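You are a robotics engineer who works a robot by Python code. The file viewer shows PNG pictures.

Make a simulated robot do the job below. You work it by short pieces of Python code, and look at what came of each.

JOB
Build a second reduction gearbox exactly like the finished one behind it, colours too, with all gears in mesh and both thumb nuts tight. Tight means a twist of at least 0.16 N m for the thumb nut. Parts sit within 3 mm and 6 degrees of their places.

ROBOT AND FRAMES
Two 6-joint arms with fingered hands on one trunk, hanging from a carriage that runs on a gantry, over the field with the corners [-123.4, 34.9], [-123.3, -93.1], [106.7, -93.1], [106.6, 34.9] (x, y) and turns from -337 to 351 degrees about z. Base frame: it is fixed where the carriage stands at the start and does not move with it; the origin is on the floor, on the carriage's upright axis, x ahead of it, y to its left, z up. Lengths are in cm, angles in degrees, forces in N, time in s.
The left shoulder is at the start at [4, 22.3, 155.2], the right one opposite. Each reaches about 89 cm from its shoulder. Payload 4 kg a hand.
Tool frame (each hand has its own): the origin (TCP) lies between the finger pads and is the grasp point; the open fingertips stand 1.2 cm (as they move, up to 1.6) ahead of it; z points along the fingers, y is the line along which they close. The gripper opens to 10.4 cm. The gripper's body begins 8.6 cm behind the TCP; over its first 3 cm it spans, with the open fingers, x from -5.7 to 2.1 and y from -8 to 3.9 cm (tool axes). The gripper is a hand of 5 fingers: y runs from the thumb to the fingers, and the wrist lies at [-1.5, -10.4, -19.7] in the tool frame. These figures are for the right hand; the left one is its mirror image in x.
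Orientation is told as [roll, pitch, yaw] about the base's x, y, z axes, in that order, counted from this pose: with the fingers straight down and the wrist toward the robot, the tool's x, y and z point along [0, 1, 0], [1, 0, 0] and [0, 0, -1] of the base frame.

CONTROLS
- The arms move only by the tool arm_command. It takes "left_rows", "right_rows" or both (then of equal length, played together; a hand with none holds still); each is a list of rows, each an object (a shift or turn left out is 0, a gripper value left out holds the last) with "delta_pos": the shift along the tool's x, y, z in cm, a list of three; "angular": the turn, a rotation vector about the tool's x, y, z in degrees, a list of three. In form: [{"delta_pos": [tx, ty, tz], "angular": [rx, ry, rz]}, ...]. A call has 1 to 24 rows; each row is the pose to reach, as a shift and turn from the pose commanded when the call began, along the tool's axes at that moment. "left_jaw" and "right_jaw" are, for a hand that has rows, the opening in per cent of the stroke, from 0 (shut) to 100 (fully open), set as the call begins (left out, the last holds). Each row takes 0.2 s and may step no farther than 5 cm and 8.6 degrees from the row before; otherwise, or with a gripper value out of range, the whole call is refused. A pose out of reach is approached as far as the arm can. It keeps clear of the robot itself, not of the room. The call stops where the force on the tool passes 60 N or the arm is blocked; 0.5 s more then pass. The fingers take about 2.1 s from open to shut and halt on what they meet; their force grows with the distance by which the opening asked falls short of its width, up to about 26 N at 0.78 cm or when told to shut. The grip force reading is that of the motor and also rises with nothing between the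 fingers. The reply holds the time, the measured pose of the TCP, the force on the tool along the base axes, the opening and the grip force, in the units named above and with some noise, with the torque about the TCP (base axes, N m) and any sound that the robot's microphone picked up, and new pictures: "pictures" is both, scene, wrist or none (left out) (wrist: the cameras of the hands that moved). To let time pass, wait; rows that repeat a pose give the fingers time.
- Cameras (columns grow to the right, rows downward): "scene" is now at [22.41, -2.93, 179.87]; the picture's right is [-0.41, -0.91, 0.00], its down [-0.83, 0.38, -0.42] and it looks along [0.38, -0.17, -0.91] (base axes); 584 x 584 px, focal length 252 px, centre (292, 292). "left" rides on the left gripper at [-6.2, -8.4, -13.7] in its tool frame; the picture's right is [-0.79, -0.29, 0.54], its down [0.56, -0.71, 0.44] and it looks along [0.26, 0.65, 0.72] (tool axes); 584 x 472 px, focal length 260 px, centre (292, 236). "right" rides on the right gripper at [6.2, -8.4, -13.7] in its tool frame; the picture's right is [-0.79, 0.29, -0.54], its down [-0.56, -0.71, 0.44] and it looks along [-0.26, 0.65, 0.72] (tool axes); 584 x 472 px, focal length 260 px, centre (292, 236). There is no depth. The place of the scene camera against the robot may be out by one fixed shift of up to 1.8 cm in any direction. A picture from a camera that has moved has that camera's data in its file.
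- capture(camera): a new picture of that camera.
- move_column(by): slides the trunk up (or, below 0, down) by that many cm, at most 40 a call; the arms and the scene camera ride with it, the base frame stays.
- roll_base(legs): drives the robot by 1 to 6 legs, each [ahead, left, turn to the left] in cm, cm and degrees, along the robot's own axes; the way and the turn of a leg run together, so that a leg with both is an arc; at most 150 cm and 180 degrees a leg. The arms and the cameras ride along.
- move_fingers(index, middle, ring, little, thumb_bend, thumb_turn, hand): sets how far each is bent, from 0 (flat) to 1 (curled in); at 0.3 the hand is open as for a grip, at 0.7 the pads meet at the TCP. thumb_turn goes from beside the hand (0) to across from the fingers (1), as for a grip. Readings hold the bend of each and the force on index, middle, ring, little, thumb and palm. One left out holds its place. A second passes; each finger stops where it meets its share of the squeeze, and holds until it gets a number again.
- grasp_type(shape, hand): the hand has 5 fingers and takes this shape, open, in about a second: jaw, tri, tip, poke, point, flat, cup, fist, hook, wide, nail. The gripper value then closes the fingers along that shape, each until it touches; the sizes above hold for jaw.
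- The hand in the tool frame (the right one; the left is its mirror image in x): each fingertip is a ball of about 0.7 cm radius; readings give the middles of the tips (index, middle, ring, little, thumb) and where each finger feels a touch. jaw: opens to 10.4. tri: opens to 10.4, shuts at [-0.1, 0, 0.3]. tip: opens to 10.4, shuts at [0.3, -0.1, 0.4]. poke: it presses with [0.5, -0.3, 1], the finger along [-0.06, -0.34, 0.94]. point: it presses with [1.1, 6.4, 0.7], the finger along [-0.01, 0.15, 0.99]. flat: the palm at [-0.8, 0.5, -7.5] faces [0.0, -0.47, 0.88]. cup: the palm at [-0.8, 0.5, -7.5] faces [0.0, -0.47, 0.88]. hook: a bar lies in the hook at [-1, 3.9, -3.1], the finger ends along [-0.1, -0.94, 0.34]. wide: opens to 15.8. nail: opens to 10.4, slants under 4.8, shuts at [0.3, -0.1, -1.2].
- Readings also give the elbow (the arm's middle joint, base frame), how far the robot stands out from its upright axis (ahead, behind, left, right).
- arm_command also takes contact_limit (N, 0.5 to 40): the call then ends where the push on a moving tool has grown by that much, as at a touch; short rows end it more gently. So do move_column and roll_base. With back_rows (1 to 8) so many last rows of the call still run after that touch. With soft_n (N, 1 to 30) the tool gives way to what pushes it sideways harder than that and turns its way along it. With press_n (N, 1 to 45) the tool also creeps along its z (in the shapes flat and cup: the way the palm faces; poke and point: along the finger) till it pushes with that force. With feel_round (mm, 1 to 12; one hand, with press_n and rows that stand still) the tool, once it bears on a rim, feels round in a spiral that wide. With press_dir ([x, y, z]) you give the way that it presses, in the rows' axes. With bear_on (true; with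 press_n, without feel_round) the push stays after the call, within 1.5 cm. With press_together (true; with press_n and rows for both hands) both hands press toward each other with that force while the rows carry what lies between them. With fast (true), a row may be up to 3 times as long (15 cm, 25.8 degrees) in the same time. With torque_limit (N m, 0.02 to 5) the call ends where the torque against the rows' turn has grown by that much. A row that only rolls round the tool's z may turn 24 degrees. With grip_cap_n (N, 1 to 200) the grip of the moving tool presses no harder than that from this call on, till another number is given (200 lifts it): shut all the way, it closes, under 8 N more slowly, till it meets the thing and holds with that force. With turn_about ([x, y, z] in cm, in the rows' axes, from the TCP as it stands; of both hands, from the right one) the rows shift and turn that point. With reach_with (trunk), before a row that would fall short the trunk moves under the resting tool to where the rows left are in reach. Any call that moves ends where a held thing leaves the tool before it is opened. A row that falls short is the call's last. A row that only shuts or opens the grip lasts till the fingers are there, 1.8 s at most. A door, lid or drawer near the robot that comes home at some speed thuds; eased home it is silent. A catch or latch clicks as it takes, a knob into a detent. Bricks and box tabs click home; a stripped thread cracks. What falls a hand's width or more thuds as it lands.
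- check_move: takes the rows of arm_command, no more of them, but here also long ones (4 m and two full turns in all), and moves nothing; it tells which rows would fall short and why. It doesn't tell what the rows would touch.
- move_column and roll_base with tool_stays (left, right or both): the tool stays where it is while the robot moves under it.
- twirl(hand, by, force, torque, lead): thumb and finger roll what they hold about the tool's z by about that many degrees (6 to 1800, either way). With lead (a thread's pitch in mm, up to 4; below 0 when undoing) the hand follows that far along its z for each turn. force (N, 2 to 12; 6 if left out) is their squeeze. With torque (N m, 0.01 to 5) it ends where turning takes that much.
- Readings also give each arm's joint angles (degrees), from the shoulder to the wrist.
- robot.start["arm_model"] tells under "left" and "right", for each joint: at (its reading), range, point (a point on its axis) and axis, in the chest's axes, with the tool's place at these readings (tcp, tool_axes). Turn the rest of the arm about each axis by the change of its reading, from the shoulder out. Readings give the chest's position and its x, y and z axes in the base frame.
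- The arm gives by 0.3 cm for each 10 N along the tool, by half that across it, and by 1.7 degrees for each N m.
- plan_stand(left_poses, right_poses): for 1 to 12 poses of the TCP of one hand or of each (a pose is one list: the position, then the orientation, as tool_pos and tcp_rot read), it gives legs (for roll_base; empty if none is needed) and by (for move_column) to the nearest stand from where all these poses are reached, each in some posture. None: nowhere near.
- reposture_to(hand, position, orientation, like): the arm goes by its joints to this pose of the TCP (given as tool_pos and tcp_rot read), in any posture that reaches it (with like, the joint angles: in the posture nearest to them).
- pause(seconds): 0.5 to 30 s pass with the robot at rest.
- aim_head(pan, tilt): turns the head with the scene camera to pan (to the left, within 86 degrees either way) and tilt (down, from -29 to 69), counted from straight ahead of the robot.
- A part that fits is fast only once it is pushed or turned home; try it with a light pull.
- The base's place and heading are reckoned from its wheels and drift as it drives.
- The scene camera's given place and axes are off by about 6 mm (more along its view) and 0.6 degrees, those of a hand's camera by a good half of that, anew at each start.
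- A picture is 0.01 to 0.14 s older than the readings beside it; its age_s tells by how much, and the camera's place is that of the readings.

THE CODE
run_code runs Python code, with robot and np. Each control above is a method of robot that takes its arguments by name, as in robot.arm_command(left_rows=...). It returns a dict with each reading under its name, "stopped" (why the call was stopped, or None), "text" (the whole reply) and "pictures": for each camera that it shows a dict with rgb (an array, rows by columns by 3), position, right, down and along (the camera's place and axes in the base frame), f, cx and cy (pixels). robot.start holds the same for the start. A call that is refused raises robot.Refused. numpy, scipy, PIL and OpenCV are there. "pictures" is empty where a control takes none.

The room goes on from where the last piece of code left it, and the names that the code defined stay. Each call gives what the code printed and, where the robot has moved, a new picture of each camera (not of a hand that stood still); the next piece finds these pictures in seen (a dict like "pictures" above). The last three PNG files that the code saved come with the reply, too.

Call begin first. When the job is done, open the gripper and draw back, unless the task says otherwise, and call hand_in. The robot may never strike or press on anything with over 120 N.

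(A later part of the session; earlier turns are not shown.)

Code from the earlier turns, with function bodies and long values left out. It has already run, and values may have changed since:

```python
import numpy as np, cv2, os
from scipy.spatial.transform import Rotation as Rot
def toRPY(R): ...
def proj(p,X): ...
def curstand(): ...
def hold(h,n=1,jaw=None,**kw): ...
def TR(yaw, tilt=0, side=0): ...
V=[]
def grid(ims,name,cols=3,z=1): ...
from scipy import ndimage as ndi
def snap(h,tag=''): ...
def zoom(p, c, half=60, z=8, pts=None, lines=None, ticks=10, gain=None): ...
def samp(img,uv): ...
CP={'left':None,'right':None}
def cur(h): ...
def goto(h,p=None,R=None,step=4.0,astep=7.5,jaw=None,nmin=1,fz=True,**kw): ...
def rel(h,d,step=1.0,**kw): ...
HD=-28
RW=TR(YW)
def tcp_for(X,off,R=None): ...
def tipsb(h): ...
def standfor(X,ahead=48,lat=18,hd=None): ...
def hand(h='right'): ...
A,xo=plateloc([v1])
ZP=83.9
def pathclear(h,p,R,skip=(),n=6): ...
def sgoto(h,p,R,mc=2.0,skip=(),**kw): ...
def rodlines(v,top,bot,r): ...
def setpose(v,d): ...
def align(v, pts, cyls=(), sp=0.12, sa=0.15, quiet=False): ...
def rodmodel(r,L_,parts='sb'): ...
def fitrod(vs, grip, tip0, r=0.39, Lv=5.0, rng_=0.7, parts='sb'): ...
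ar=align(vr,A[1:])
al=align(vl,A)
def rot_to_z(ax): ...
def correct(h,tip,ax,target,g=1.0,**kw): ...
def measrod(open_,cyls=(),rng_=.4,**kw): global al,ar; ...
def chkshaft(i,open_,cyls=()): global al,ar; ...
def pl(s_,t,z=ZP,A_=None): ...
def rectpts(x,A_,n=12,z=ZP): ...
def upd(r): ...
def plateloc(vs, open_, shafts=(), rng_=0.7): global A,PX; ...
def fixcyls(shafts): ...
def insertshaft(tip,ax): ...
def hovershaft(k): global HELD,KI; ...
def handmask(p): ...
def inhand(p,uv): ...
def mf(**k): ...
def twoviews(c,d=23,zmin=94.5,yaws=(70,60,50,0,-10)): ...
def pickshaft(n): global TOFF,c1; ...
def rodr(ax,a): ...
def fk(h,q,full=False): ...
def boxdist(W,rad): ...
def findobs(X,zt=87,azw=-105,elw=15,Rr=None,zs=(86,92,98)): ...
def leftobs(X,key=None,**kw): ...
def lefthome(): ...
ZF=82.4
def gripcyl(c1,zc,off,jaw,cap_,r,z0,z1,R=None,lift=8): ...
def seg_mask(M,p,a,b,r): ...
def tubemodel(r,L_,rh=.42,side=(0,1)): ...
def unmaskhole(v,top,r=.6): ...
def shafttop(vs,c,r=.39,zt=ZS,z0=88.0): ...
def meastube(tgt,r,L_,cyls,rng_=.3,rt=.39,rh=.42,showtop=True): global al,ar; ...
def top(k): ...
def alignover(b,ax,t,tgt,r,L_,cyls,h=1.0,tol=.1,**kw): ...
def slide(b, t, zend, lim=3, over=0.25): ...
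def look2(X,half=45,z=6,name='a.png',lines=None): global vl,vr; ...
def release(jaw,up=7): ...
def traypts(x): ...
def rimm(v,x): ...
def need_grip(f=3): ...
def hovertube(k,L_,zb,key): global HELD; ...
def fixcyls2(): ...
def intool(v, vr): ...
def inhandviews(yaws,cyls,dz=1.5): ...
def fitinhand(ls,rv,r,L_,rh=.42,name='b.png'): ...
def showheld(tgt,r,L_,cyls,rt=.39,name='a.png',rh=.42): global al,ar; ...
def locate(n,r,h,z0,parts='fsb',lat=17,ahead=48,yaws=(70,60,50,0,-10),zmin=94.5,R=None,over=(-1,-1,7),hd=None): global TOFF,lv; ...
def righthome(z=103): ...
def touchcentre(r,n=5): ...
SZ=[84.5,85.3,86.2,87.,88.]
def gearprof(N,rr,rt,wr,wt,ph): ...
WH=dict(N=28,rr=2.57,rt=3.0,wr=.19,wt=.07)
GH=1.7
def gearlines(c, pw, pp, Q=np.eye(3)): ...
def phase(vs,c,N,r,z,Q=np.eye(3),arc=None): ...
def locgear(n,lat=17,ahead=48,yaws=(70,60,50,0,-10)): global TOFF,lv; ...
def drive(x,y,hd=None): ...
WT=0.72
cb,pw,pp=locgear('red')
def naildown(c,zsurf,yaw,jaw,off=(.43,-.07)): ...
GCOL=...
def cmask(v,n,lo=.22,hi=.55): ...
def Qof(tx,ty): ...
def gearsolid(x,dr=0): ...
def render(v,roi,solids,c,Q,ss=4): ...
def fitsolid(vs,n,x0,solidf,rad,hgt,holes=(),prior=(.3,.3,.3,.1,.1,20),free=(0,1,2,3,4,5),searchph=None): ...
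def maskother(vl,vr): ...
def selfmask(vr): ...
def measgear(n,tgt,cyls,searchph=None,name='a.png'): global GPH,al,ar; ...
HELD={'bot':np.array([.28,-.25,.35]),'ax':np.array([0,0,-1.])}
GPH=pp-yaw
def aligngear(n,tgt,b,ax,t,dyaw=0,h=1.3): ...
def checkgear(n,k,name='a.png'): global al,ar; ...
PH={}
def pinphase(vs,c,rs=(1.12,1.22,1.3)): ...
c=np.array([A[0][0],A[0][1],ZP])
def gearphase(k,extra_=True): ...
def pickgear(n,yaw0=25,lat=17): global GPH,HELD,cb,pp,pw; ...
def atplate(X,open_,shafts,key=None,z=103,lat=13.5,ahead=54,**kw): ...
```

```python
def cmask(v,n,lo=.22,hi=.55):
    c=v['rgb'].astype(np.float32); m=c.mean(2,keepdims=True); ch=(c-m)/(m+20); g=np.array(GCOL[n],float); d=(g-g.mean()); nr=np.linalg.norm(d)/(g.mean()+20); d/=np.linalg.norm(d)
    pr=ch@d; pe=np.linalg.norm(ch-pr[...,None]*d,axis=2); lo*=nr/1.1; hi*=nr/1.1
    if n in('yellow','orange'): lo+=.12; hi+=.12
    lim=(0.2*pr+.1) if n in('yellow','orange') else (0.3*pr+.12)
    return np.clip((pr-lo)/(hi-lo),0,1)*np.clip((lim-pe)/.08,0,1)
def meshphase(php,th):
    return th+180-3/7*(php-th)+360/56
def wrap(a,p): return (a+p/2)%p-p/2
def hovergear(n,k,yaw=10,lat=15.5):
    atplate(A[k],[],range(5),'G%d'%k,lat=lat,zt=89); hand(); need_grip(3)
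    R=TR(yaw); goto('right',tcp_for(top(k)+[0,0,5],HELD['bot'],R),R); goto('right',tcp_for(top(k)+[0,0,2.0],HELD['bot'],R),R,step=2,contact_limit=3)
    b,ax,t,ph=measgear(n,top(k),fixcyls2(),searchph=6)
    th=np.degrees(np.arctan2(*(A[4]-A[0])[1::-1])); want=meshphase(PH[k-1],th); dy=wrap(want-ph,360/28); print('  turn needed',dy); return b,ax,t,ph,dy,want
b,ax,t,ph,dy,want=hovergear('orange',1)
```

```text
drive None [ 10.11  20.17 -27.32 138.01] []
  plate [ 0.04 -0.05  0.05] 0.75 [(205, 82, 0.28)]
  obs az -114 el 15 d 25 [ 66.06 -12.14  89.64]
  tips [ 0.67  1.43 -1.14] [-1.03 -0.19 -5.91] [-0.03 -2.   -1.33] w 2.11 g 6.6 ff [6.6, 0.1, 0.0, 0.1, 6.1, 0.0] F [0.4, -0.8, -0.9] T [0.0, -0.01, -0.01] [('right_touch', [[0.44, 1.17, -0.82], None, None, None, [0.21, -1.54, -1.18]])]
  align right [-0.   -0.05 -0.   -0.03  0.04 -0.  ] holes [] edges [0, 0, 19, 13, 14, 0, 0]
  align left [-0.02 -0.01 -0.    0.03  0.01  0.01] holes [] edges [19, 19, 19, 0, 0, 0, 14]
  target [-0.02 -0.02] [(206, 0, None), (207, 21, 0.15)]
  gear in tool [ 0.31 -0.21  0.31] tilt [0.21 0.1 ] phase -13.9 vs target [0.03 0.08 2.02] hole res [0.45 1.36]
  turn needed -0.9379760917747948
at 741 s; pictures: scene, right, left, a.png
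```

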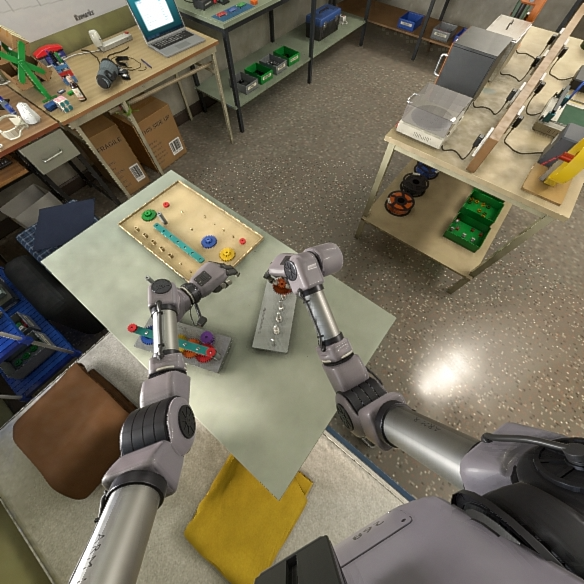

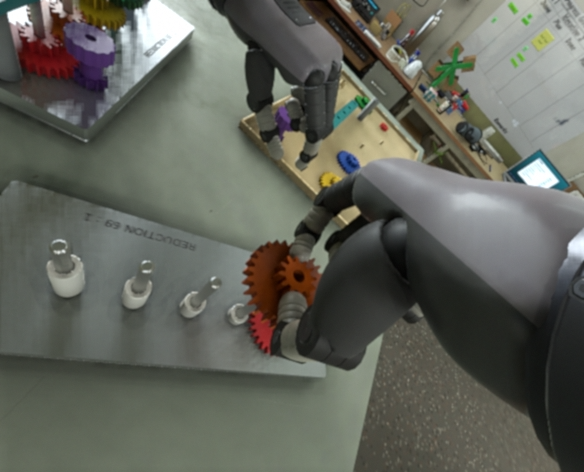

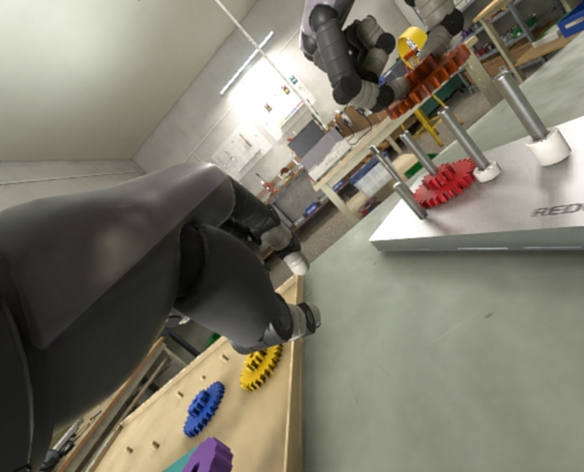

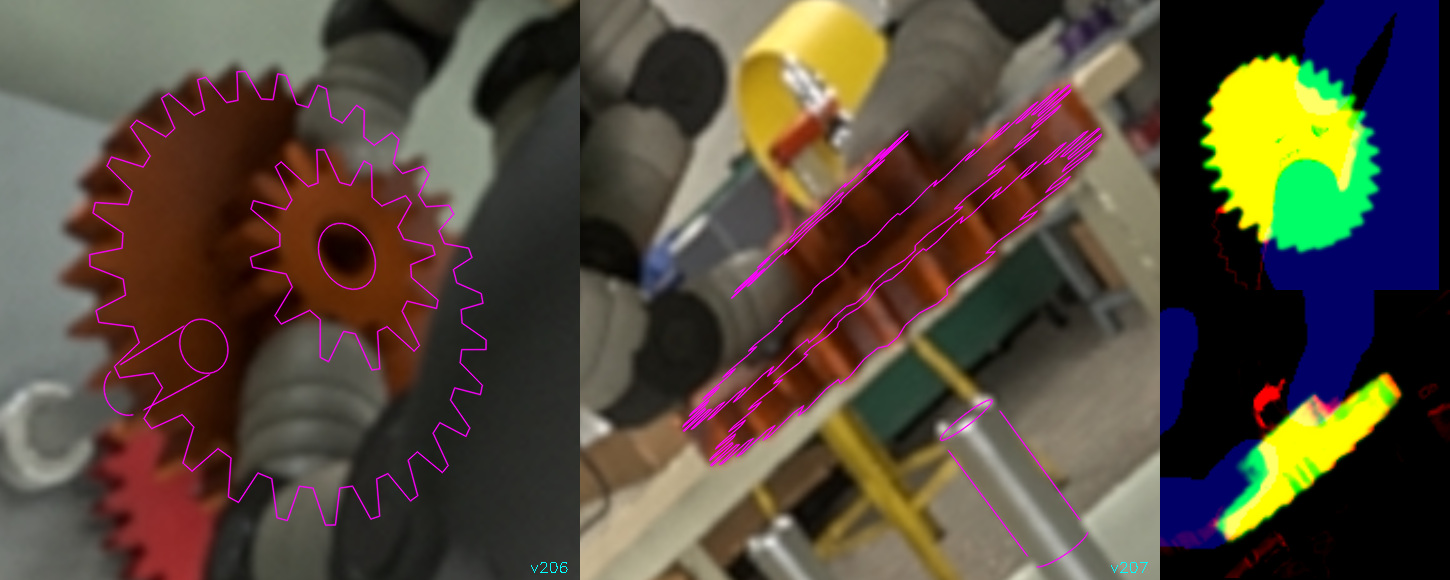

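```python
def gearbottom(): 
    p,R=cur('right'); return (p+R@HELD['bot'])
def turnabout(c,deg,dz=0,**kw):
    p,R=cur('right'); dR=Rot.from_euler('z',deg,degrees=True).as_matrix(); return goto('right',c+dR@(p-c)+[0,0,dz],dR@R,step=.3,astep=2,fz=False,**kw)
def meshdown(zend,zmesh,b,t,tries=(2.5,-5,7.5,-10)):
    off=b[2]-gearbottom()[2]
    zb=slide(b,t,zmesh+.35,lim=3,over=0)
    if zb>zmesh+.6: return zb
    for j in range(len(tries)+1):
        r=rel('right',[0,0,zend-.2-zb],step=.1,contact_limit=2); zb=gearbottom()[2]+off; hand(); print('try',j,'bottom',round(zb,2),'end',zend)
        if zb<zmesh-.35 or j==len(tries): break
        rel('right',[0,0,.3],step=.3); turnabout(gearbottom(),tries[j]); zb=gearbottom()[2]+off
    return zb
b,ax,t,ph=aligngear('orange',top(1),b,ax,t,dy); print('phase error',wrap(want-ph,360/28))
zb=meshdown(ZP+.9,ZP+GH,b,t); look2(A[1]+[0,0,2],60,5,name='b.png')
```

```text
align right [ 0.05 -0.03 -0.   -0.01  0.04  0.  ] holes [] edges [0, 0, 18, 10, 17, 0, 0]
  align left [-0.02 -0.01  0.    0.03  0.01  0.  ] holes [] edges [19, 19, 19, 0, 0, 0, 16]
  target [-0.01 -0.02] [(208, 0, None), (209, 22, 0.15)]
  gear in tool [ 0.28 -0.19  0.36] tilt [ 1.43 -1.22] phase -14.0 vs target [ 0.   -0.03  1.21] hole res [0.78 1.27]
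  align right [ 0.04 -0.   -0.    0.    0.03  0.01] holes [] edges [0, 0, 18, 13, 13, 0, 0]
  align left [-0.01 -0.01  0.    0.03  0.02  0.  ] holes [] edges [19, 20, 20, 0, 0, 0, 15]
  target [-0.01 -0.02] [(210, 0, None), (211, 22, 0.19)]
  gear in tool [ 0.28 -0.22  0.34] tilt [0.97 0.19] phase -14.3 vs target [-0.01 -0.02  1.31] hole res [0.71 1.24]
phase error -0.6030714751688837
   ["stopped in row 12 (right hand): the force on the tool changed by as much as was asked; the commanded pose now lies on the row's line, as far along as the tool got"]
STOPPED stopped in row 12 (right hand): the force on the tool changed by as much as was asked; the commanded pose now lies on the row's line, as far along as the tool got
  tips [ 0.67  1.43 -1.14] [-1.03 -0.19 -5.91] [ 0.03 -2.02 -1.29] w 2.1 g 6.8 ff [6.6, 0.0, 0.7, 0.1, 6.4, 0.0] F [-0.4, 0.3, 1.2] T [-0.02, -0.02, 0.03] [('right_touch', [[0.54, 1.2, -0.86], None, [-3.33, 1.1, -3.62], None, [0.21, -1.53, -1.33]])]
bottom at 86.42 wanted 85.95
at 750 s; pictures: scene, right, a.png, b.png
```

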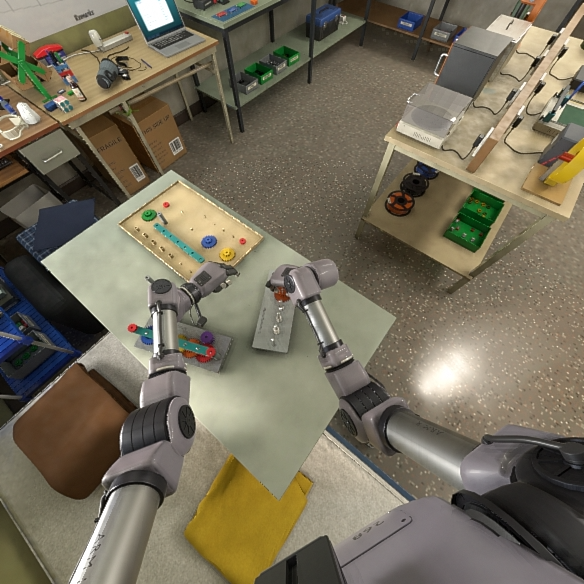

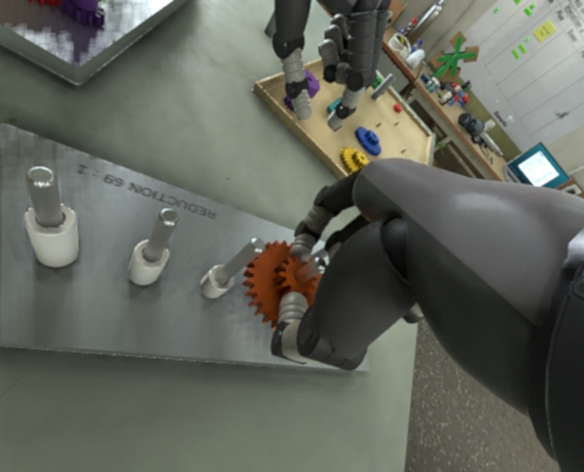

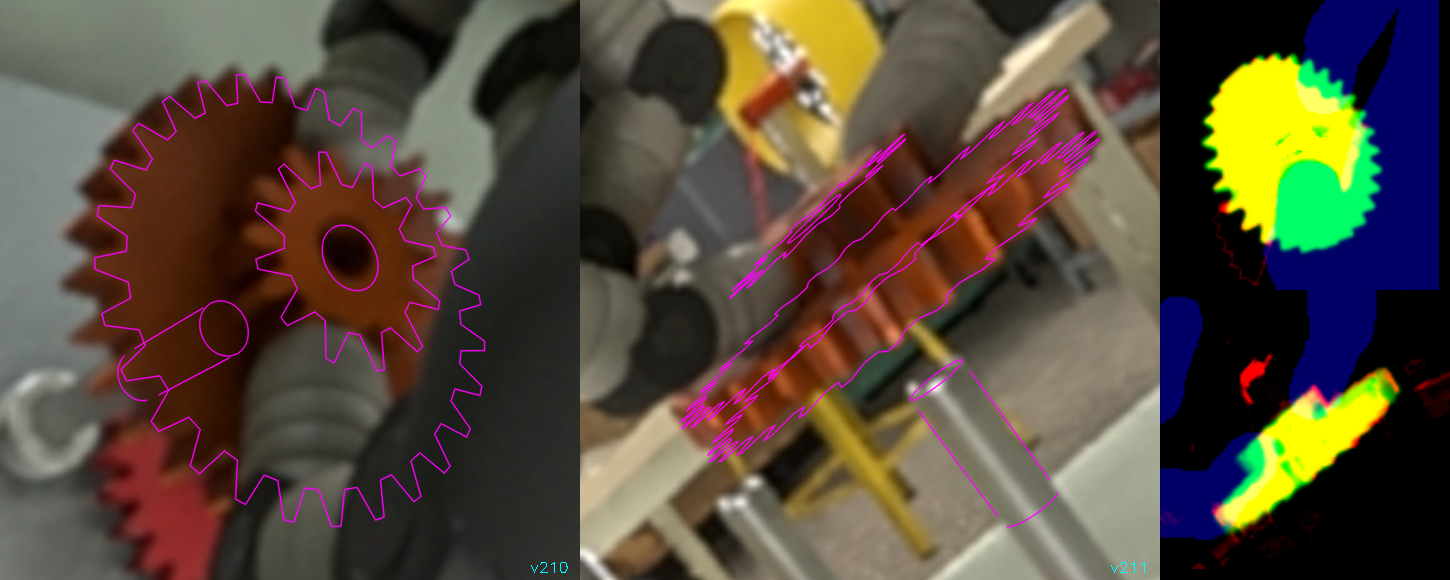

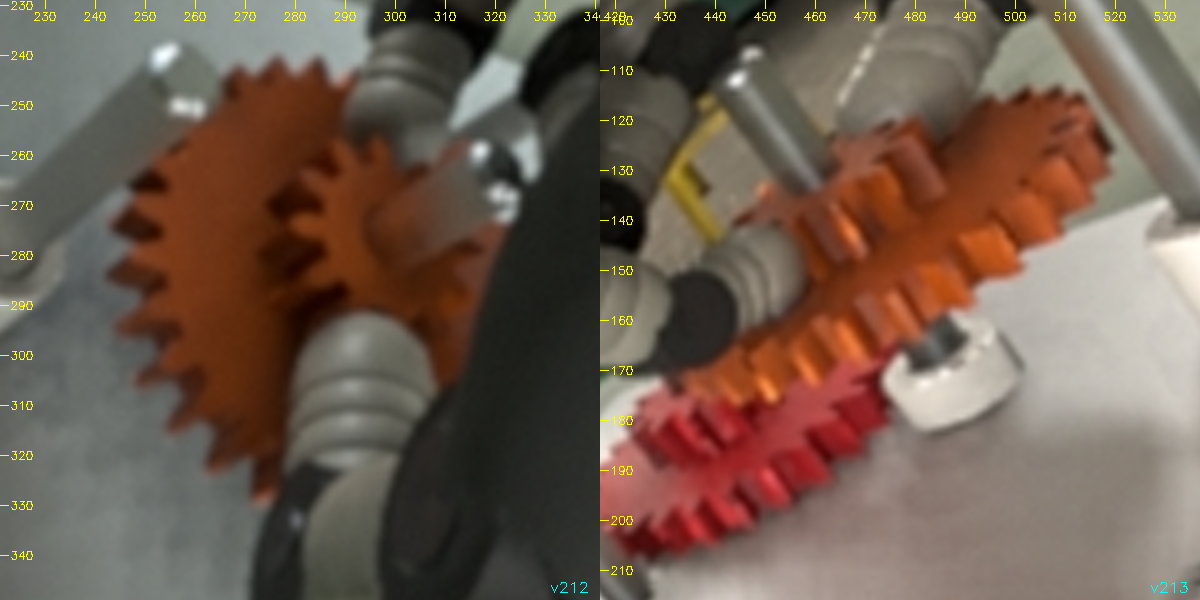

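```python
off=zb-gearbottom()[2]
rel('right',[0,0,1.0],step=.5); c=gearbottom(); print(c-t)
c=(c+np.array([t[0],t[1],c[2]]))/2
turnabout(c,3*360/28-.5,contact_limit=4); hand(); print(toRPY(cur('right')[1]))
def meshdown2(zend,zmesh,off,tries=(2.5,-5,7.5,-10)):
    zb=gearbottom()[2]+off
    for j in range(len(tries)+1):
        r=rel('right',[0,0,zend-.2-zb],step=.1,contact_limit=2); zb=gearbottom()[2]+off; hand(); print('try',j,'bottom',round(zb,2),'end',zend)
        if zb<zmesh-.35 or zb>zmesh+.3 or j==len(tries): break
        rel('right',[0,0,.3],step=.3); turnabout(gearbottom(),tries[j]); zb=gearbottom()[2]+off
    return zb
zb=meshdown2(ZP+.9,ZP+GH,off); look2(A[1]+[0,0,2],60,5,name='b.png')
```

```text
[-0.04  0.03 -3.01]
  tips [ 0.67  1.43 -1.14] [-1.03 -0.19 -5.91] [ 0.03 -2.02 -1.29] w 2.1 g 6.9 ff [6.5, 0.0, 0.1, 0.1, 6.4, 0.0] F [0.1, -0.2, -0.9] T [0.0, 0.0, 0.01] [('right_touch', [[0.48, 1.2, -0.96], None, None, None, [0.1, -1.42, -1.4]])]
[-0.98 -0.63 47.26]
   ["stopped in row 5 (right hand): the force on the tool changed by as much as was asked; the commanded pose now lies on the row's line, as far along as the tool got"]
STOPPED stopped in row 5 (right hand): the force on the tool changed by as much as was asked; the commanded pose now lies on the row's line, as far along as the tool got
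  tips [ 0.67  1.43 -1.14] [-1.03 -0.19 -5.91] [ 0.03 -2.02 -1.29] w 2.14 g 7.3 ff [7.1, 0.0, 0.1, 0.1, 7.3, 0.1] F [0.5, -0.5, 0.1] T [0.02, 0.02, 0.02] [('right_touch', [[0.47, 1.24, -0.98], None, None, None, [0.24, -1.46, -1.26]])]
try 0 bottom 84.81 end 84.80000000000001
at 762 s; pictures: scene, right, b.png
```

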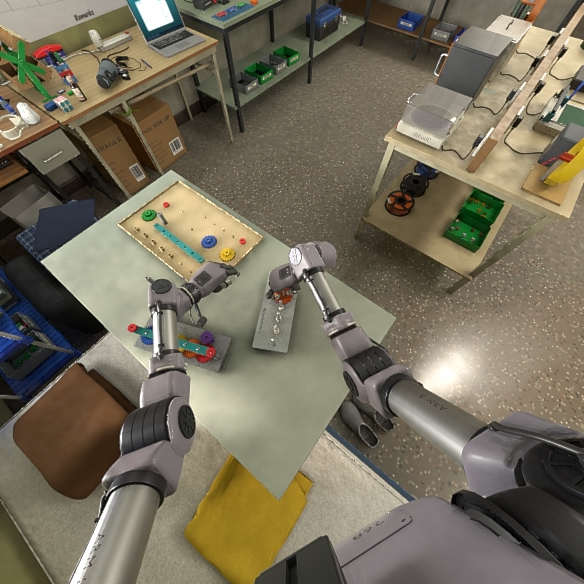

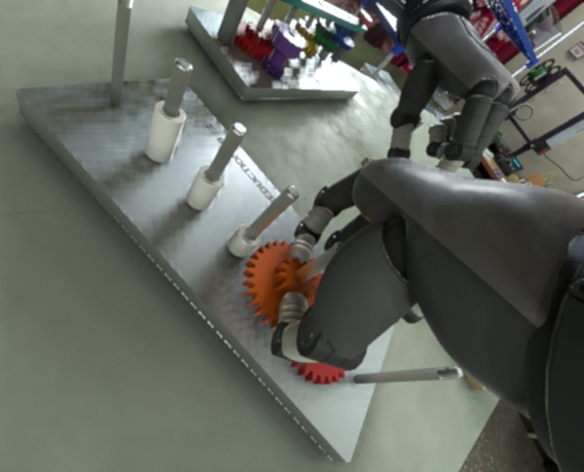

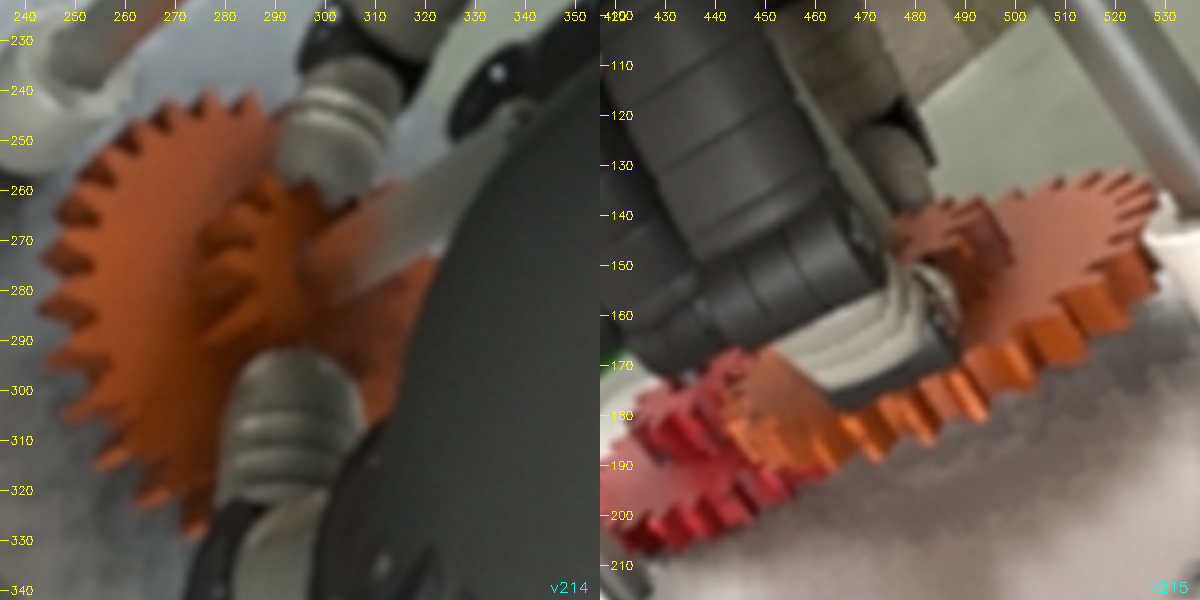

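```python
release(36,8); SZ[1]=86.9
_,dz=checkgear('orange',1,'b.png'); PH[1]=gearphase(1)
```

```text
tips [ 0.77  2.58 -1.19] [-1.03 -0.44 -4.78] [ 0.05 -3.06 -1.36] w 4.09 g 5.3 ff [0.5, 0.1, 0.1, 0.0, 0.9, 0.1] F [0.4, 0.3, 1.5] T [-0.02, -0.01, 0.01] [('right_touch', [[1.07, 2.28, -0.53], None, None, None, [0.64, -2.58, -0.5]])]
   ['stopped in row 1 (right hand): the held thing left the tool; the commanded pose is now the measured one']
STOPPED stopped in row 1 (right hand): the held thing left the tool; the commanded pose is now the measured one
Traceback (most recent call last):
  File "code93", line 2, in <module>
    release(36,8); SZ[1]=86.9
    ~~~~~~~^^^^^^
  File "code62", line 4, in release
    if r['stopped']: raise RuntimeError('caught')
                     ^^^^^^^^^^^^^^^^^^^^^^^^^^^^
RuntimeError: caught
at 764 s; pictures: scene, right
```

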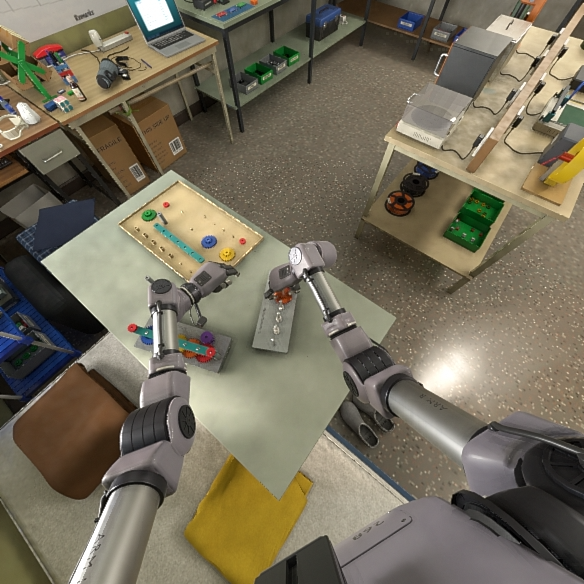

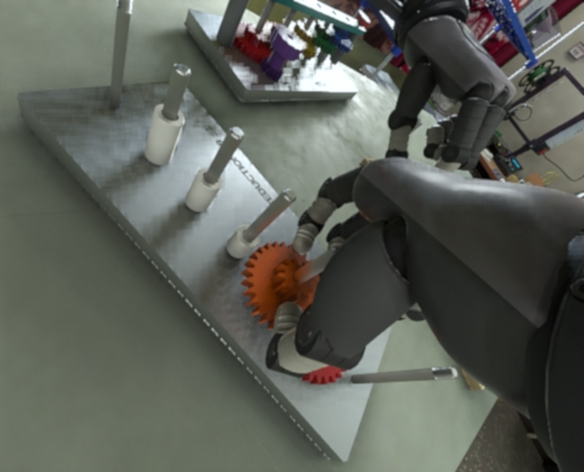

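```python
def release(jaw,up=7):
    if jaw is not None: hold('right',1,jaw=jaw)
    hand(); z=cur('right')[0][2]+up
    for i in range(2):
        r=rel('right',[0,0,z-cur('right')[0][2]],step=1.0,contact_limit=3)
        if not r['stopped']: return
        if 'left the tool' not in r['stopped']: break
    raise RuntimeError('caught')
release(None,8); SZ[1]=86.9
_,dz=checkgear('orange',1,'b.png'); PH[1]=gearphase(1)
```

```text
tips [ 0.8   2.51 -1.26] [-0.98 -0.44 -4.68] [ 0.16 -2.77 -1.33] w 3.66 g 0.1 ff [0.0, 0.0, 0.1, 0.1, 0.0, 0.0] F [-0.8, -0.5, 0.1] T [0.03, -0.03, 0.0] []
orange height above its place 0.01 wheel -1.6 [(np.float64(-1.6), np.float64(0.38))] pinion 7.7 [(np.float64(7.7), np.float64(0.3))] -> 37.0 diff -0.7
wheel -1.4 [(np.float64(-1.4), np.float64(0.45)), (np.float64(-1.4), np.float64(0.42))] pinion 9.1 [(9.3, 0.133), (9.0, 0.158)] -> 37.2 diff -1.9
at 773 s; pictures: scene, right, b.png, a.png
```

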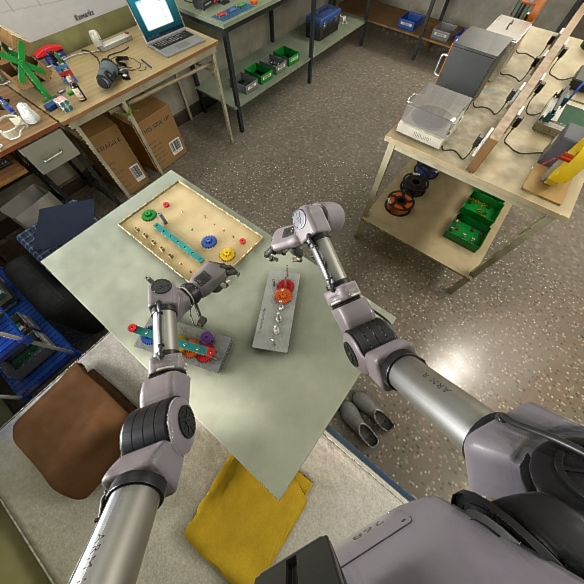

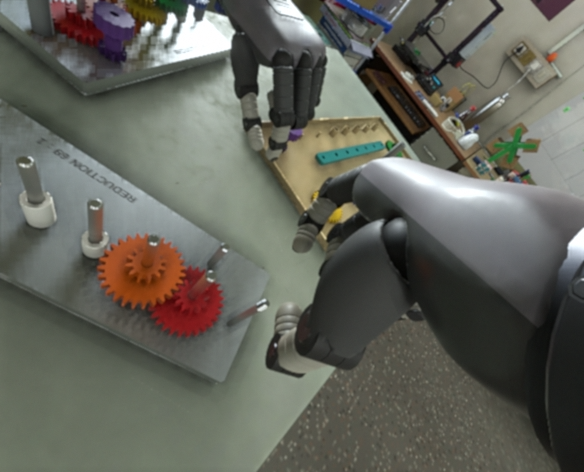

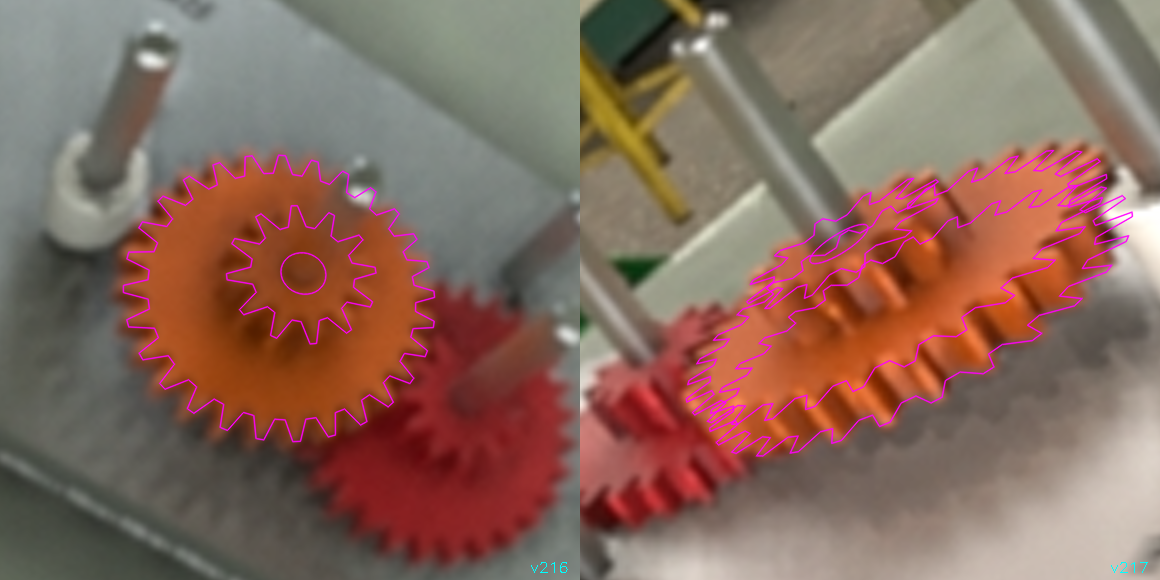

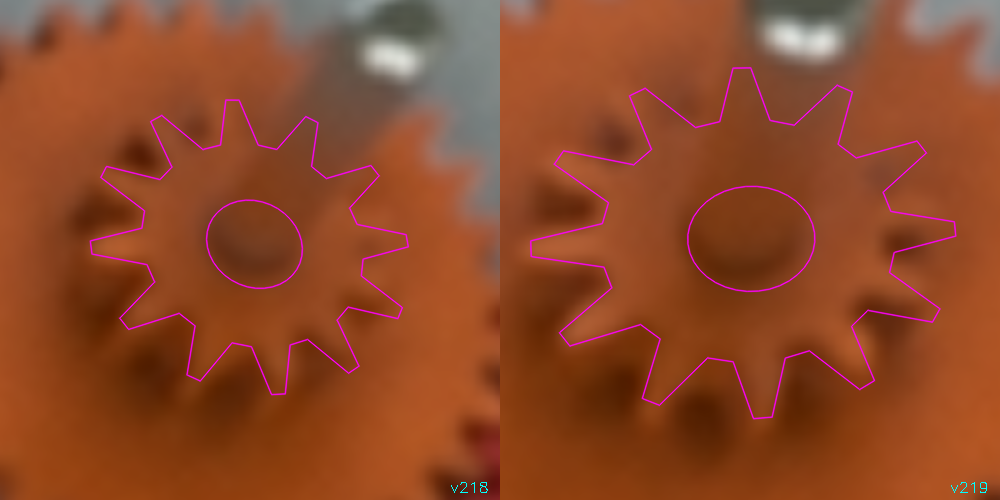

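```python
PH[1]=8.2
pickgear('yellow'); os.replace('a.png','b.png')
b,ax,t,ph,dy,want=hovergear('yellow',2,yaw=47,lat=13.5)
```

```text
drive None [ 43.66  18.16 -27.13 138.05] []
loc [ 78.17 -19.69] shift [-0.02  0.04] score 1.68 [(220, 16, 0.58), (221, 22, 0.62)]
hole [ 78.08 -19.77  84.29] [[-0.0, 0.0], [0.0, -0.0]]
wheel -0.3065204017846318 [(np.float64(-0.3), np.float64(0.35)), (np.float64(-0.3), np.float64(0.59))] pinion -0.22926893862859085 [(np.float64(-0.6), np.float64(0.3)), (np.float64(-0.0), np.float64(0.58))]
yaw 24.69347959821537 phase -0.3065204017846318
   ["stopped in row 16 (right hand): the force on the tool changed by as much as was asked; the commanded pose now lies on the row's line, as far along as the tool got"]
STOPPED stopped in row 16 (right hand): the force on the tool changed by as much as was asked; the commanded pose now lies on the row's line, as far along as the tool got
  tips [ 0.88  2.57 -1.22] [-0.98 -0.44 -4.68] [ 0.04 -2.78 -1.29] w 3.87 g 0.1 ff [0.4, 0.1, 0.0, 0.0, 0.1, 0.0] F [-0.4, 0.8, 1.7] T [-0.01, -0.01, -0.01] []
tcp [ 78.33 -20.19  82.73] [-0.04 -0.1  -0.42]
  tips [ 0.66  1.72 -1.21] [-0.94 -0.36 -5.75] [-0.04 -1.98 -1.45] w 2.31 g 7.3 ff [7.3, 0.0, 0.1, 0.0, 7.3, 0.1] F [0.5, 0.8, 3.3] T [0.0, 0.01, 0.01] [('right_touch', [[0.55, 1.29, -1.11], None, None, None, [0.39, -1.42, -1.24]])]
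  tips [ 0.69  1.57 -1.25] [-0.94 -0.36 -5.75] [ 0.05 -1.98 -1.23] w 2.15 g 7.4 ff [6.0, 0.0, 0.0, 0.0, 6.0, 0.0] F [0.5, -0.5, -0.2] T [0.03, -0.02, -0.01] [('right_touch', [[0.45, 1.19, -0.88], None, None, None, [0.13, -1.47, -1.32]])]
  tips [ 0.69  1.57 -1.25] [-0.94 -0.36 -5.75] [ 0.05 -1.98 -1.23] w 2.15 g 6.9 ff [6.0, 0.0, 0.1, 0.0, 6.0, 0.2] F [-0.3, -0.2, -0.7] T [0.02, -0.01, 0.0] [('right_touch', [[0.47, 1.19, -0.89], None, None, None, [0.27, -1.44, -1.31]])]
drive None [  7.27  21.93 -27.14 138.04] []
  plate [ 0.03 -0.03  0.08] 0.59 [(225, 68, 0.35)]
  obs az -113 el 22 d 23 [ 60.07 -11.86  92.39]
  tips [ 0.81  1.46 -1.23] [-0.94 -0.36 -5.75] [ 0.01 -2.02 -1.27] w 2.05 g 6.9 ff [7.1, 0.0, 0.1, 0.1, 6.8, 0.1] F [0.0, 0.8, -0.4] T [0.05, -0.01, 0.0] [('right_touch', [[0.42, 1.2, -0.85], None, None, None, [0.18, -1.58, -1.18]])]
  align right [-0.03 -0.12 -0.   -0.05 -0.01 -0.03] holes [] edges [3, 0, 0, 19, 18, 9, 20]
  align left [ 0.01  0.16  0.   -0.02  0.01 -0.02] holes [] edges [13, 16, 19, 20, 0, 0, 16]
  target [ 0.   -0.04] [(226, 0, None), (227, 24, 0.17)]
  gear in tool [ 0.25 -0.09  0.38] tilt [-4.45 -1.75] phase 25.7 vs target [0.16 0.06 1.85] hole res [-0.3   1.03]
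  turn needed 5.9019821074860115
at 812 s; pictures: scene, right, left, b.png, a.png
```

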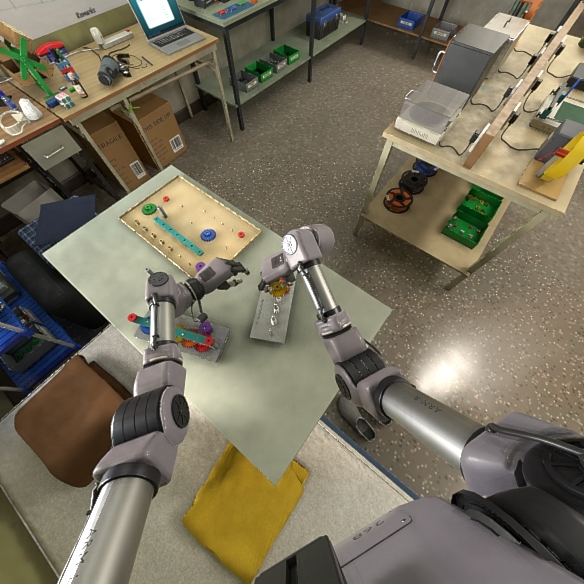

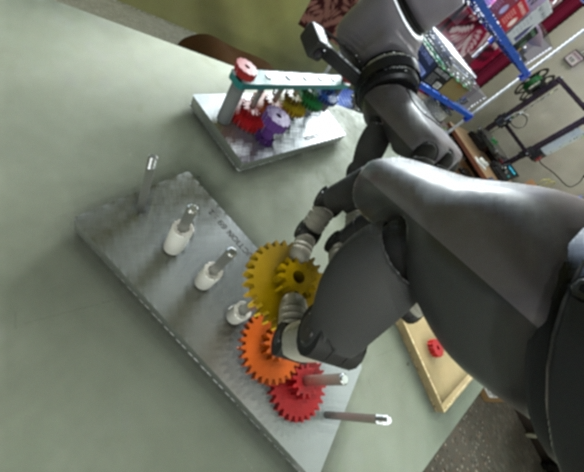

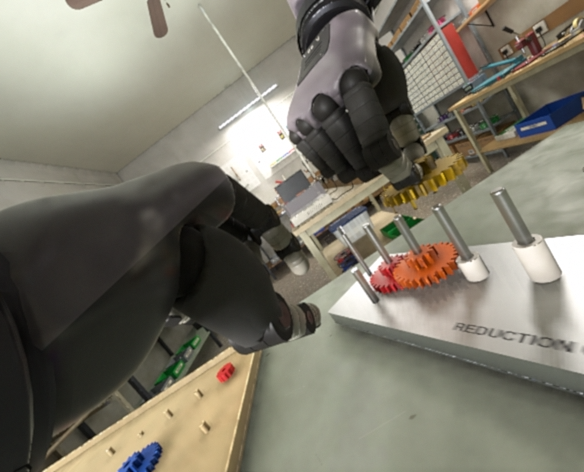

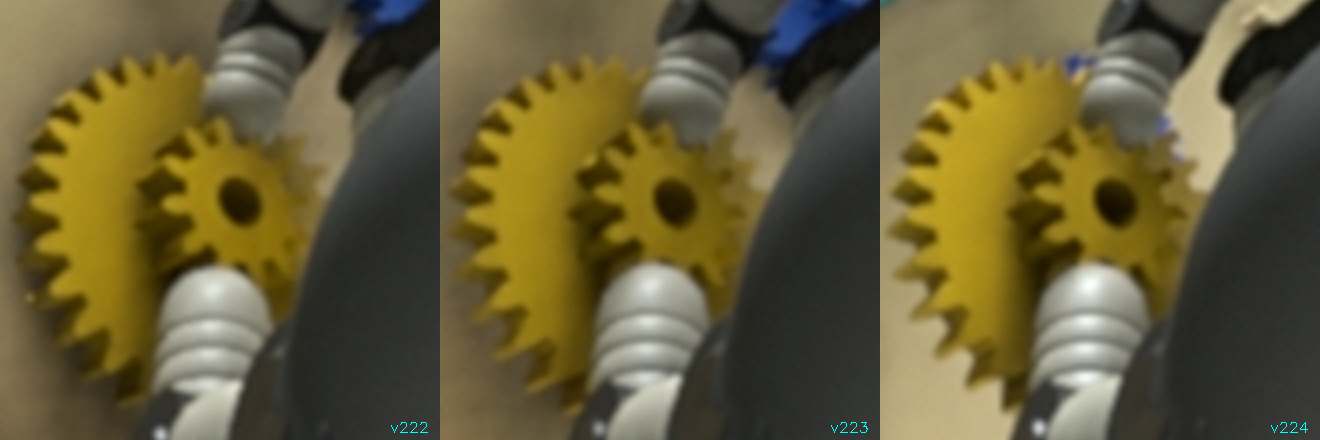

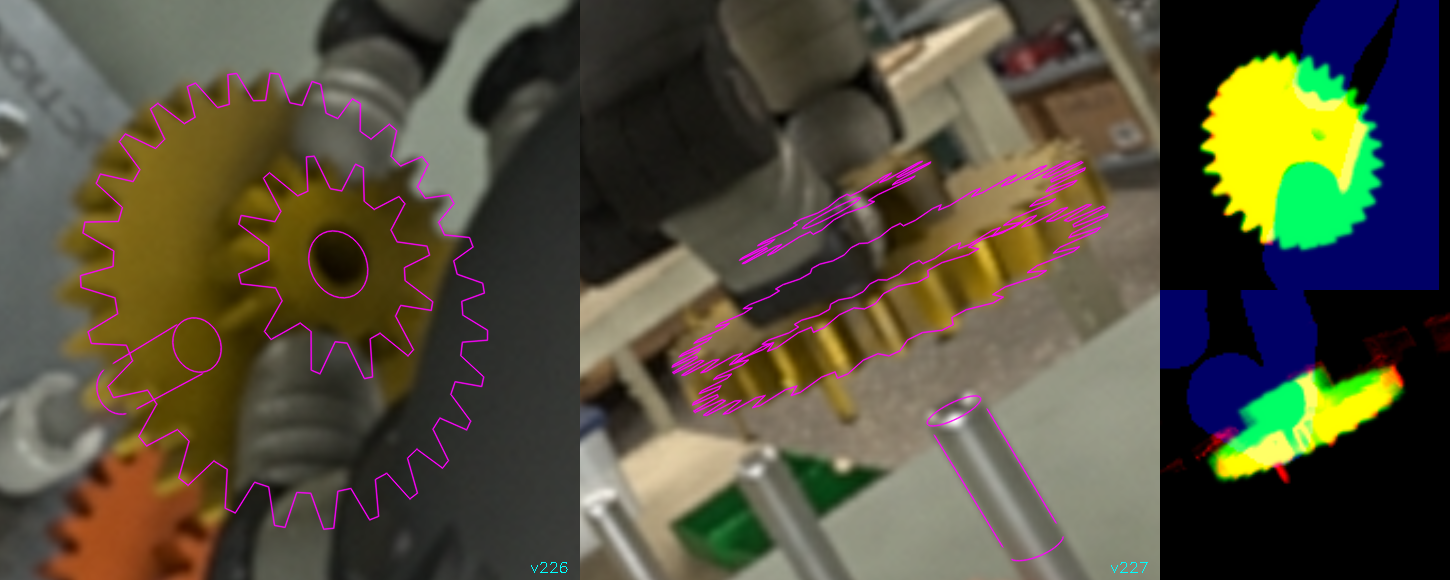

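```python
_fitsolid=fitsolid
PRI=[(.3,.3,.3,.1,.1,20)]
def fitsolid(*a,**k):
    k.setdefault('prior',PRI[0]); return _fitsolid(*a,**k)
PRI[0]=(.02,.02,.02,.002,.002,20)
HELD={'bot':np.array([.28,-.2,.33]),'ax':np.array([0,0,-1.])}
b,ax,t,ph=measgear('yellow',top(2),fixcyls2(),searchph=3); dy=wrap(want-ph,360/28); print(dy,GPH)
```

```text
align right [-0.03 -0.11 -0.   -0.06 -0.01 -0.03] holes [] edges [3, 0, 0, 20, 20, 9, 20]
  align left [ 0.01  0.16  0.   -0.03  0.01 -0.02] holes [] edges [13, 16, 19, 20, 0, 0, 16]
  target [ 0.01 -0.03] [(228, 0, None), (229, 24, 0.17)]
  gear in tool [ 0.27 -0.12  0.37] tilt [-3.38 -1.46] phase 25.5 vs target [0.13 0.04 1.87] hole res [-0.13  1.1 ]
6.092193483762022 -21.322690885576794
at 813 s; pictures: scene, a.png
```

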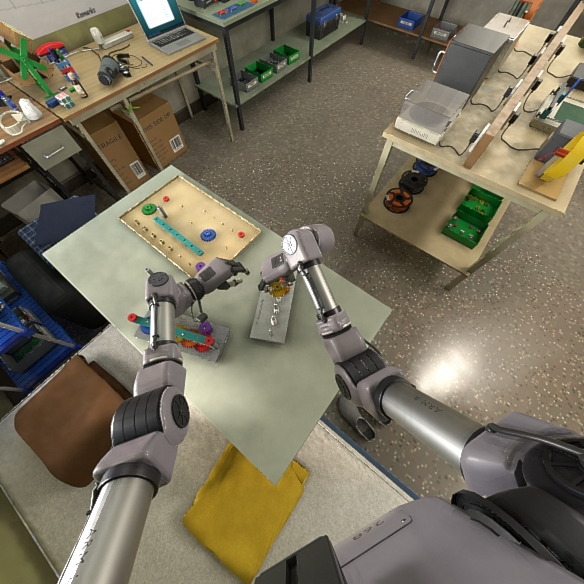

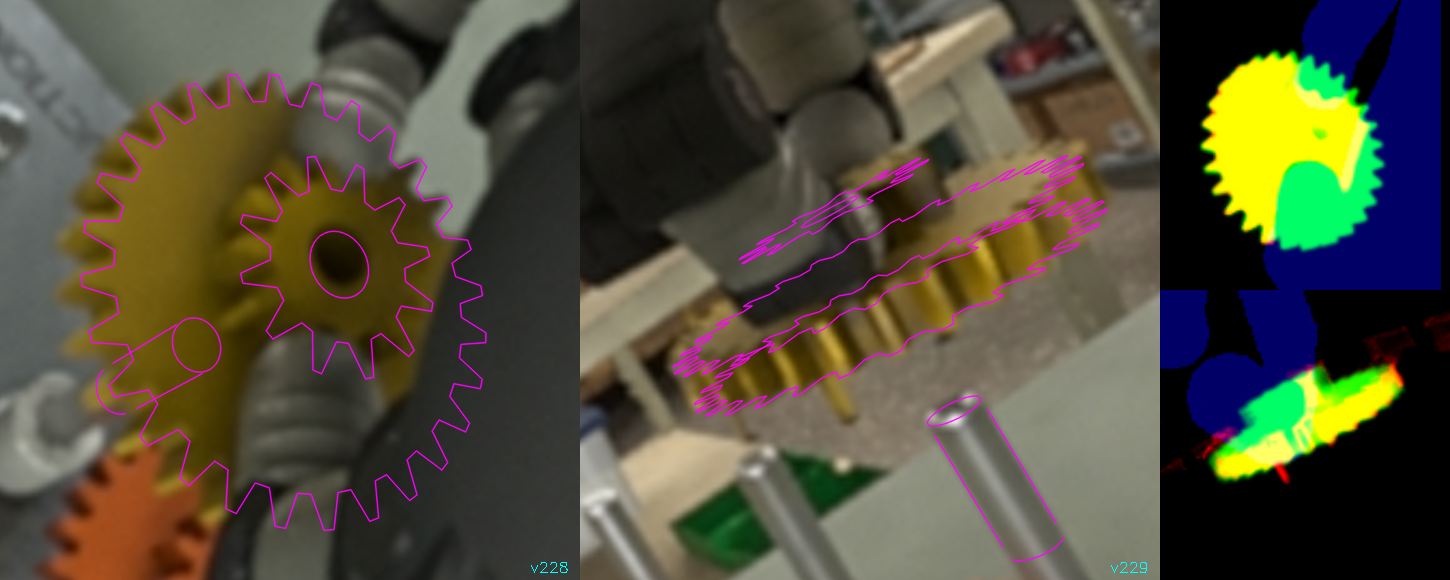

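```python
FREE=[(0,1,2,3,4,5)]; PRI[0]=(.3,.3,.3,.1,.1,20)
def fitsolid(*a,**k):
    k.setdefault('prior',PRI[0]); k.setdefault('free',FREE[0]); return _fitsolid(*a,**k)
FREE[0]=(0,1,2,5)
HELD={'bot':np.array([.28,-.2,.33]),'ax':np.array([0,0,-1.])}
b,ax,t,ph=measgear('yellow',top(2),fixcyls2()); dy=wrap(want-ph,360/28); print(dy,GPH)
b,ax,t,ph=aligngear('yellow',top(2),b,ax,t,dy); print('phase error',wrap(want-ph,360/28))
```

```text
align right [-0.03 -0.12 -0.   -0.05 -0.01 -0.04] holes [] edges [2, 0, 0, 20, 18, 11, 20]
  align left [ 0.01  0.16  0.   -0.03  0.01 -0.02] holes [] edges [14, 16, 19, 20, 0, 0, 16]
  target [ 0.01 -0.04] [(230, 0, None), (231, 24, 0.18)]
  gear in tool [ 0.31 -0.22  0.32] tilt [-0.16  0.18] phase 25.1 vs target [0.03 0.   1.92] hole res [0.21 0.68]
-6.39138606892937 -21.709203832929884
  align right [-0.03 -0.01 -0.    0.02 -0.02 -0.03] holes [] edges [2, 0, 0, 19, 19, 14, 20]
  align left [ 0.01  0.16  0.   -0.03  0.01 -0.02] holes [] edges [14, 16, 19, 20, 0, 0, 16]
  target [ 0.   -0.04] [(232, 0, None), (233, 24, 0.17)]
  gear in tool [ 0.36 -0.18  0.32] tilt [ 0.12 -0.16] phase 17.4 vs target [0.05 0.09 1.32] hole res [0.34 0.82]
phase error 1.3394301800640793
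at 815 s; pictures: scene, right, a.png
```

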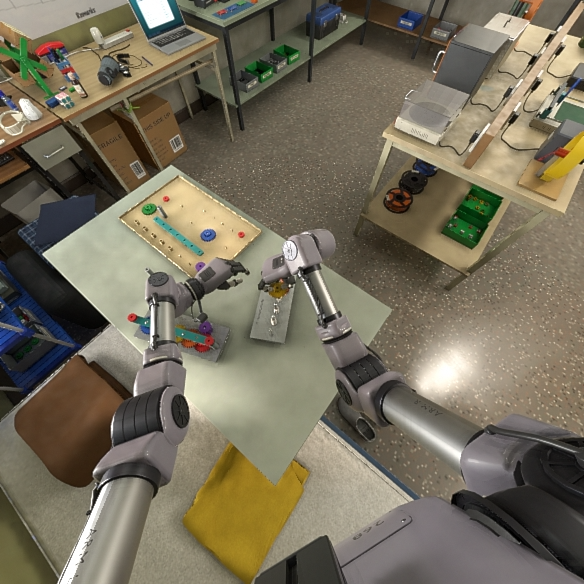

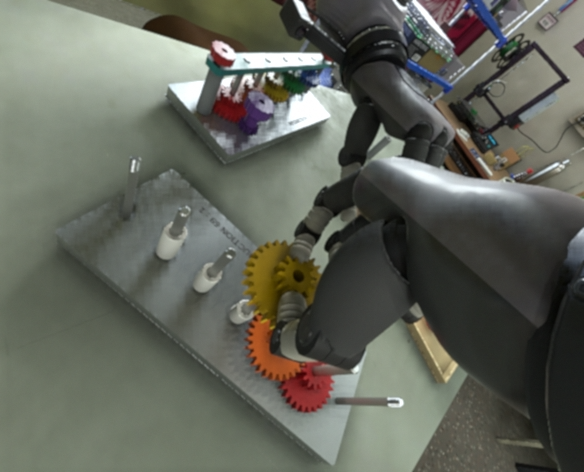

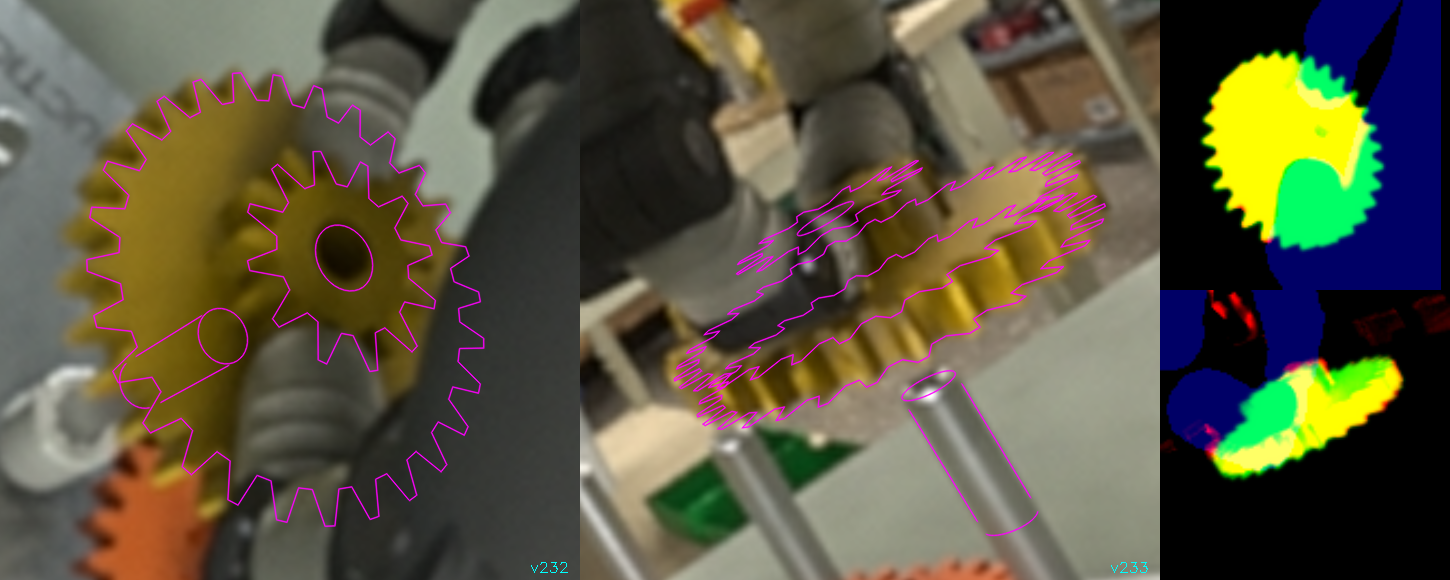

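```python
import inspect
hand(); need_grip(3)
turnabout(b,1.0)
zb=meshdown(ZP+1.8, ZP+.9+GH, b, t)
look2([A[2][0],A[2][1],ZP+2.3],60,5)
```

```text
tips [ 0.81  1.46 -1.23] [-0.94 -0.36 -5.75] [ 0.1  -1.96 -1.38] w 2.07 g 7.0 ff [7.1, 0.1, 0.0, 0.0, 7.1, 0.0] F [0.3, 0.4, 0.2] T [0.02, 0.0, -0.02] [('right_touch', [[0.58, 1.16, -0.88], None, None, None, [0.18, -1.45, -1.28]])]
  tips [ 0.81  1.46 -1.23] [-0.94 -0.36 -5.75] [ 0.11 -2.   -1.26] w 2.08 g 7.1 ff [6.9, 0.1, 0.0, 0.0, 7.1, 0.1] F [0.3, -0.5, -0.3] T [0.02, 0.03, 0.0] [('right_touch', [[0.53, 1.18, -0.83], None, None, None, [0.21, -1.55, -1.23]])]
bottom at 86.85 wanted 86.85000000000001
  tips [ 0.81  1.46 -1.23] [-0.94 -0.36 -5.75] [ 0.02 -1.95 -1.34] w 2.12 g 7.2 ff [7.9, 0.1, 0.1, 0.1, 8.7, 0.0] F [-0.8, 0.3, 1.0] T [0.02, -0.01, 0.0] [('right_touch', [[0.48, 1.18, -0.87], None, None, None, [0.19, -1.54, -1.08]])]
try 0 bottom 85.5 end 85.7
at 824 s; pictures: scene, right, a.png
```

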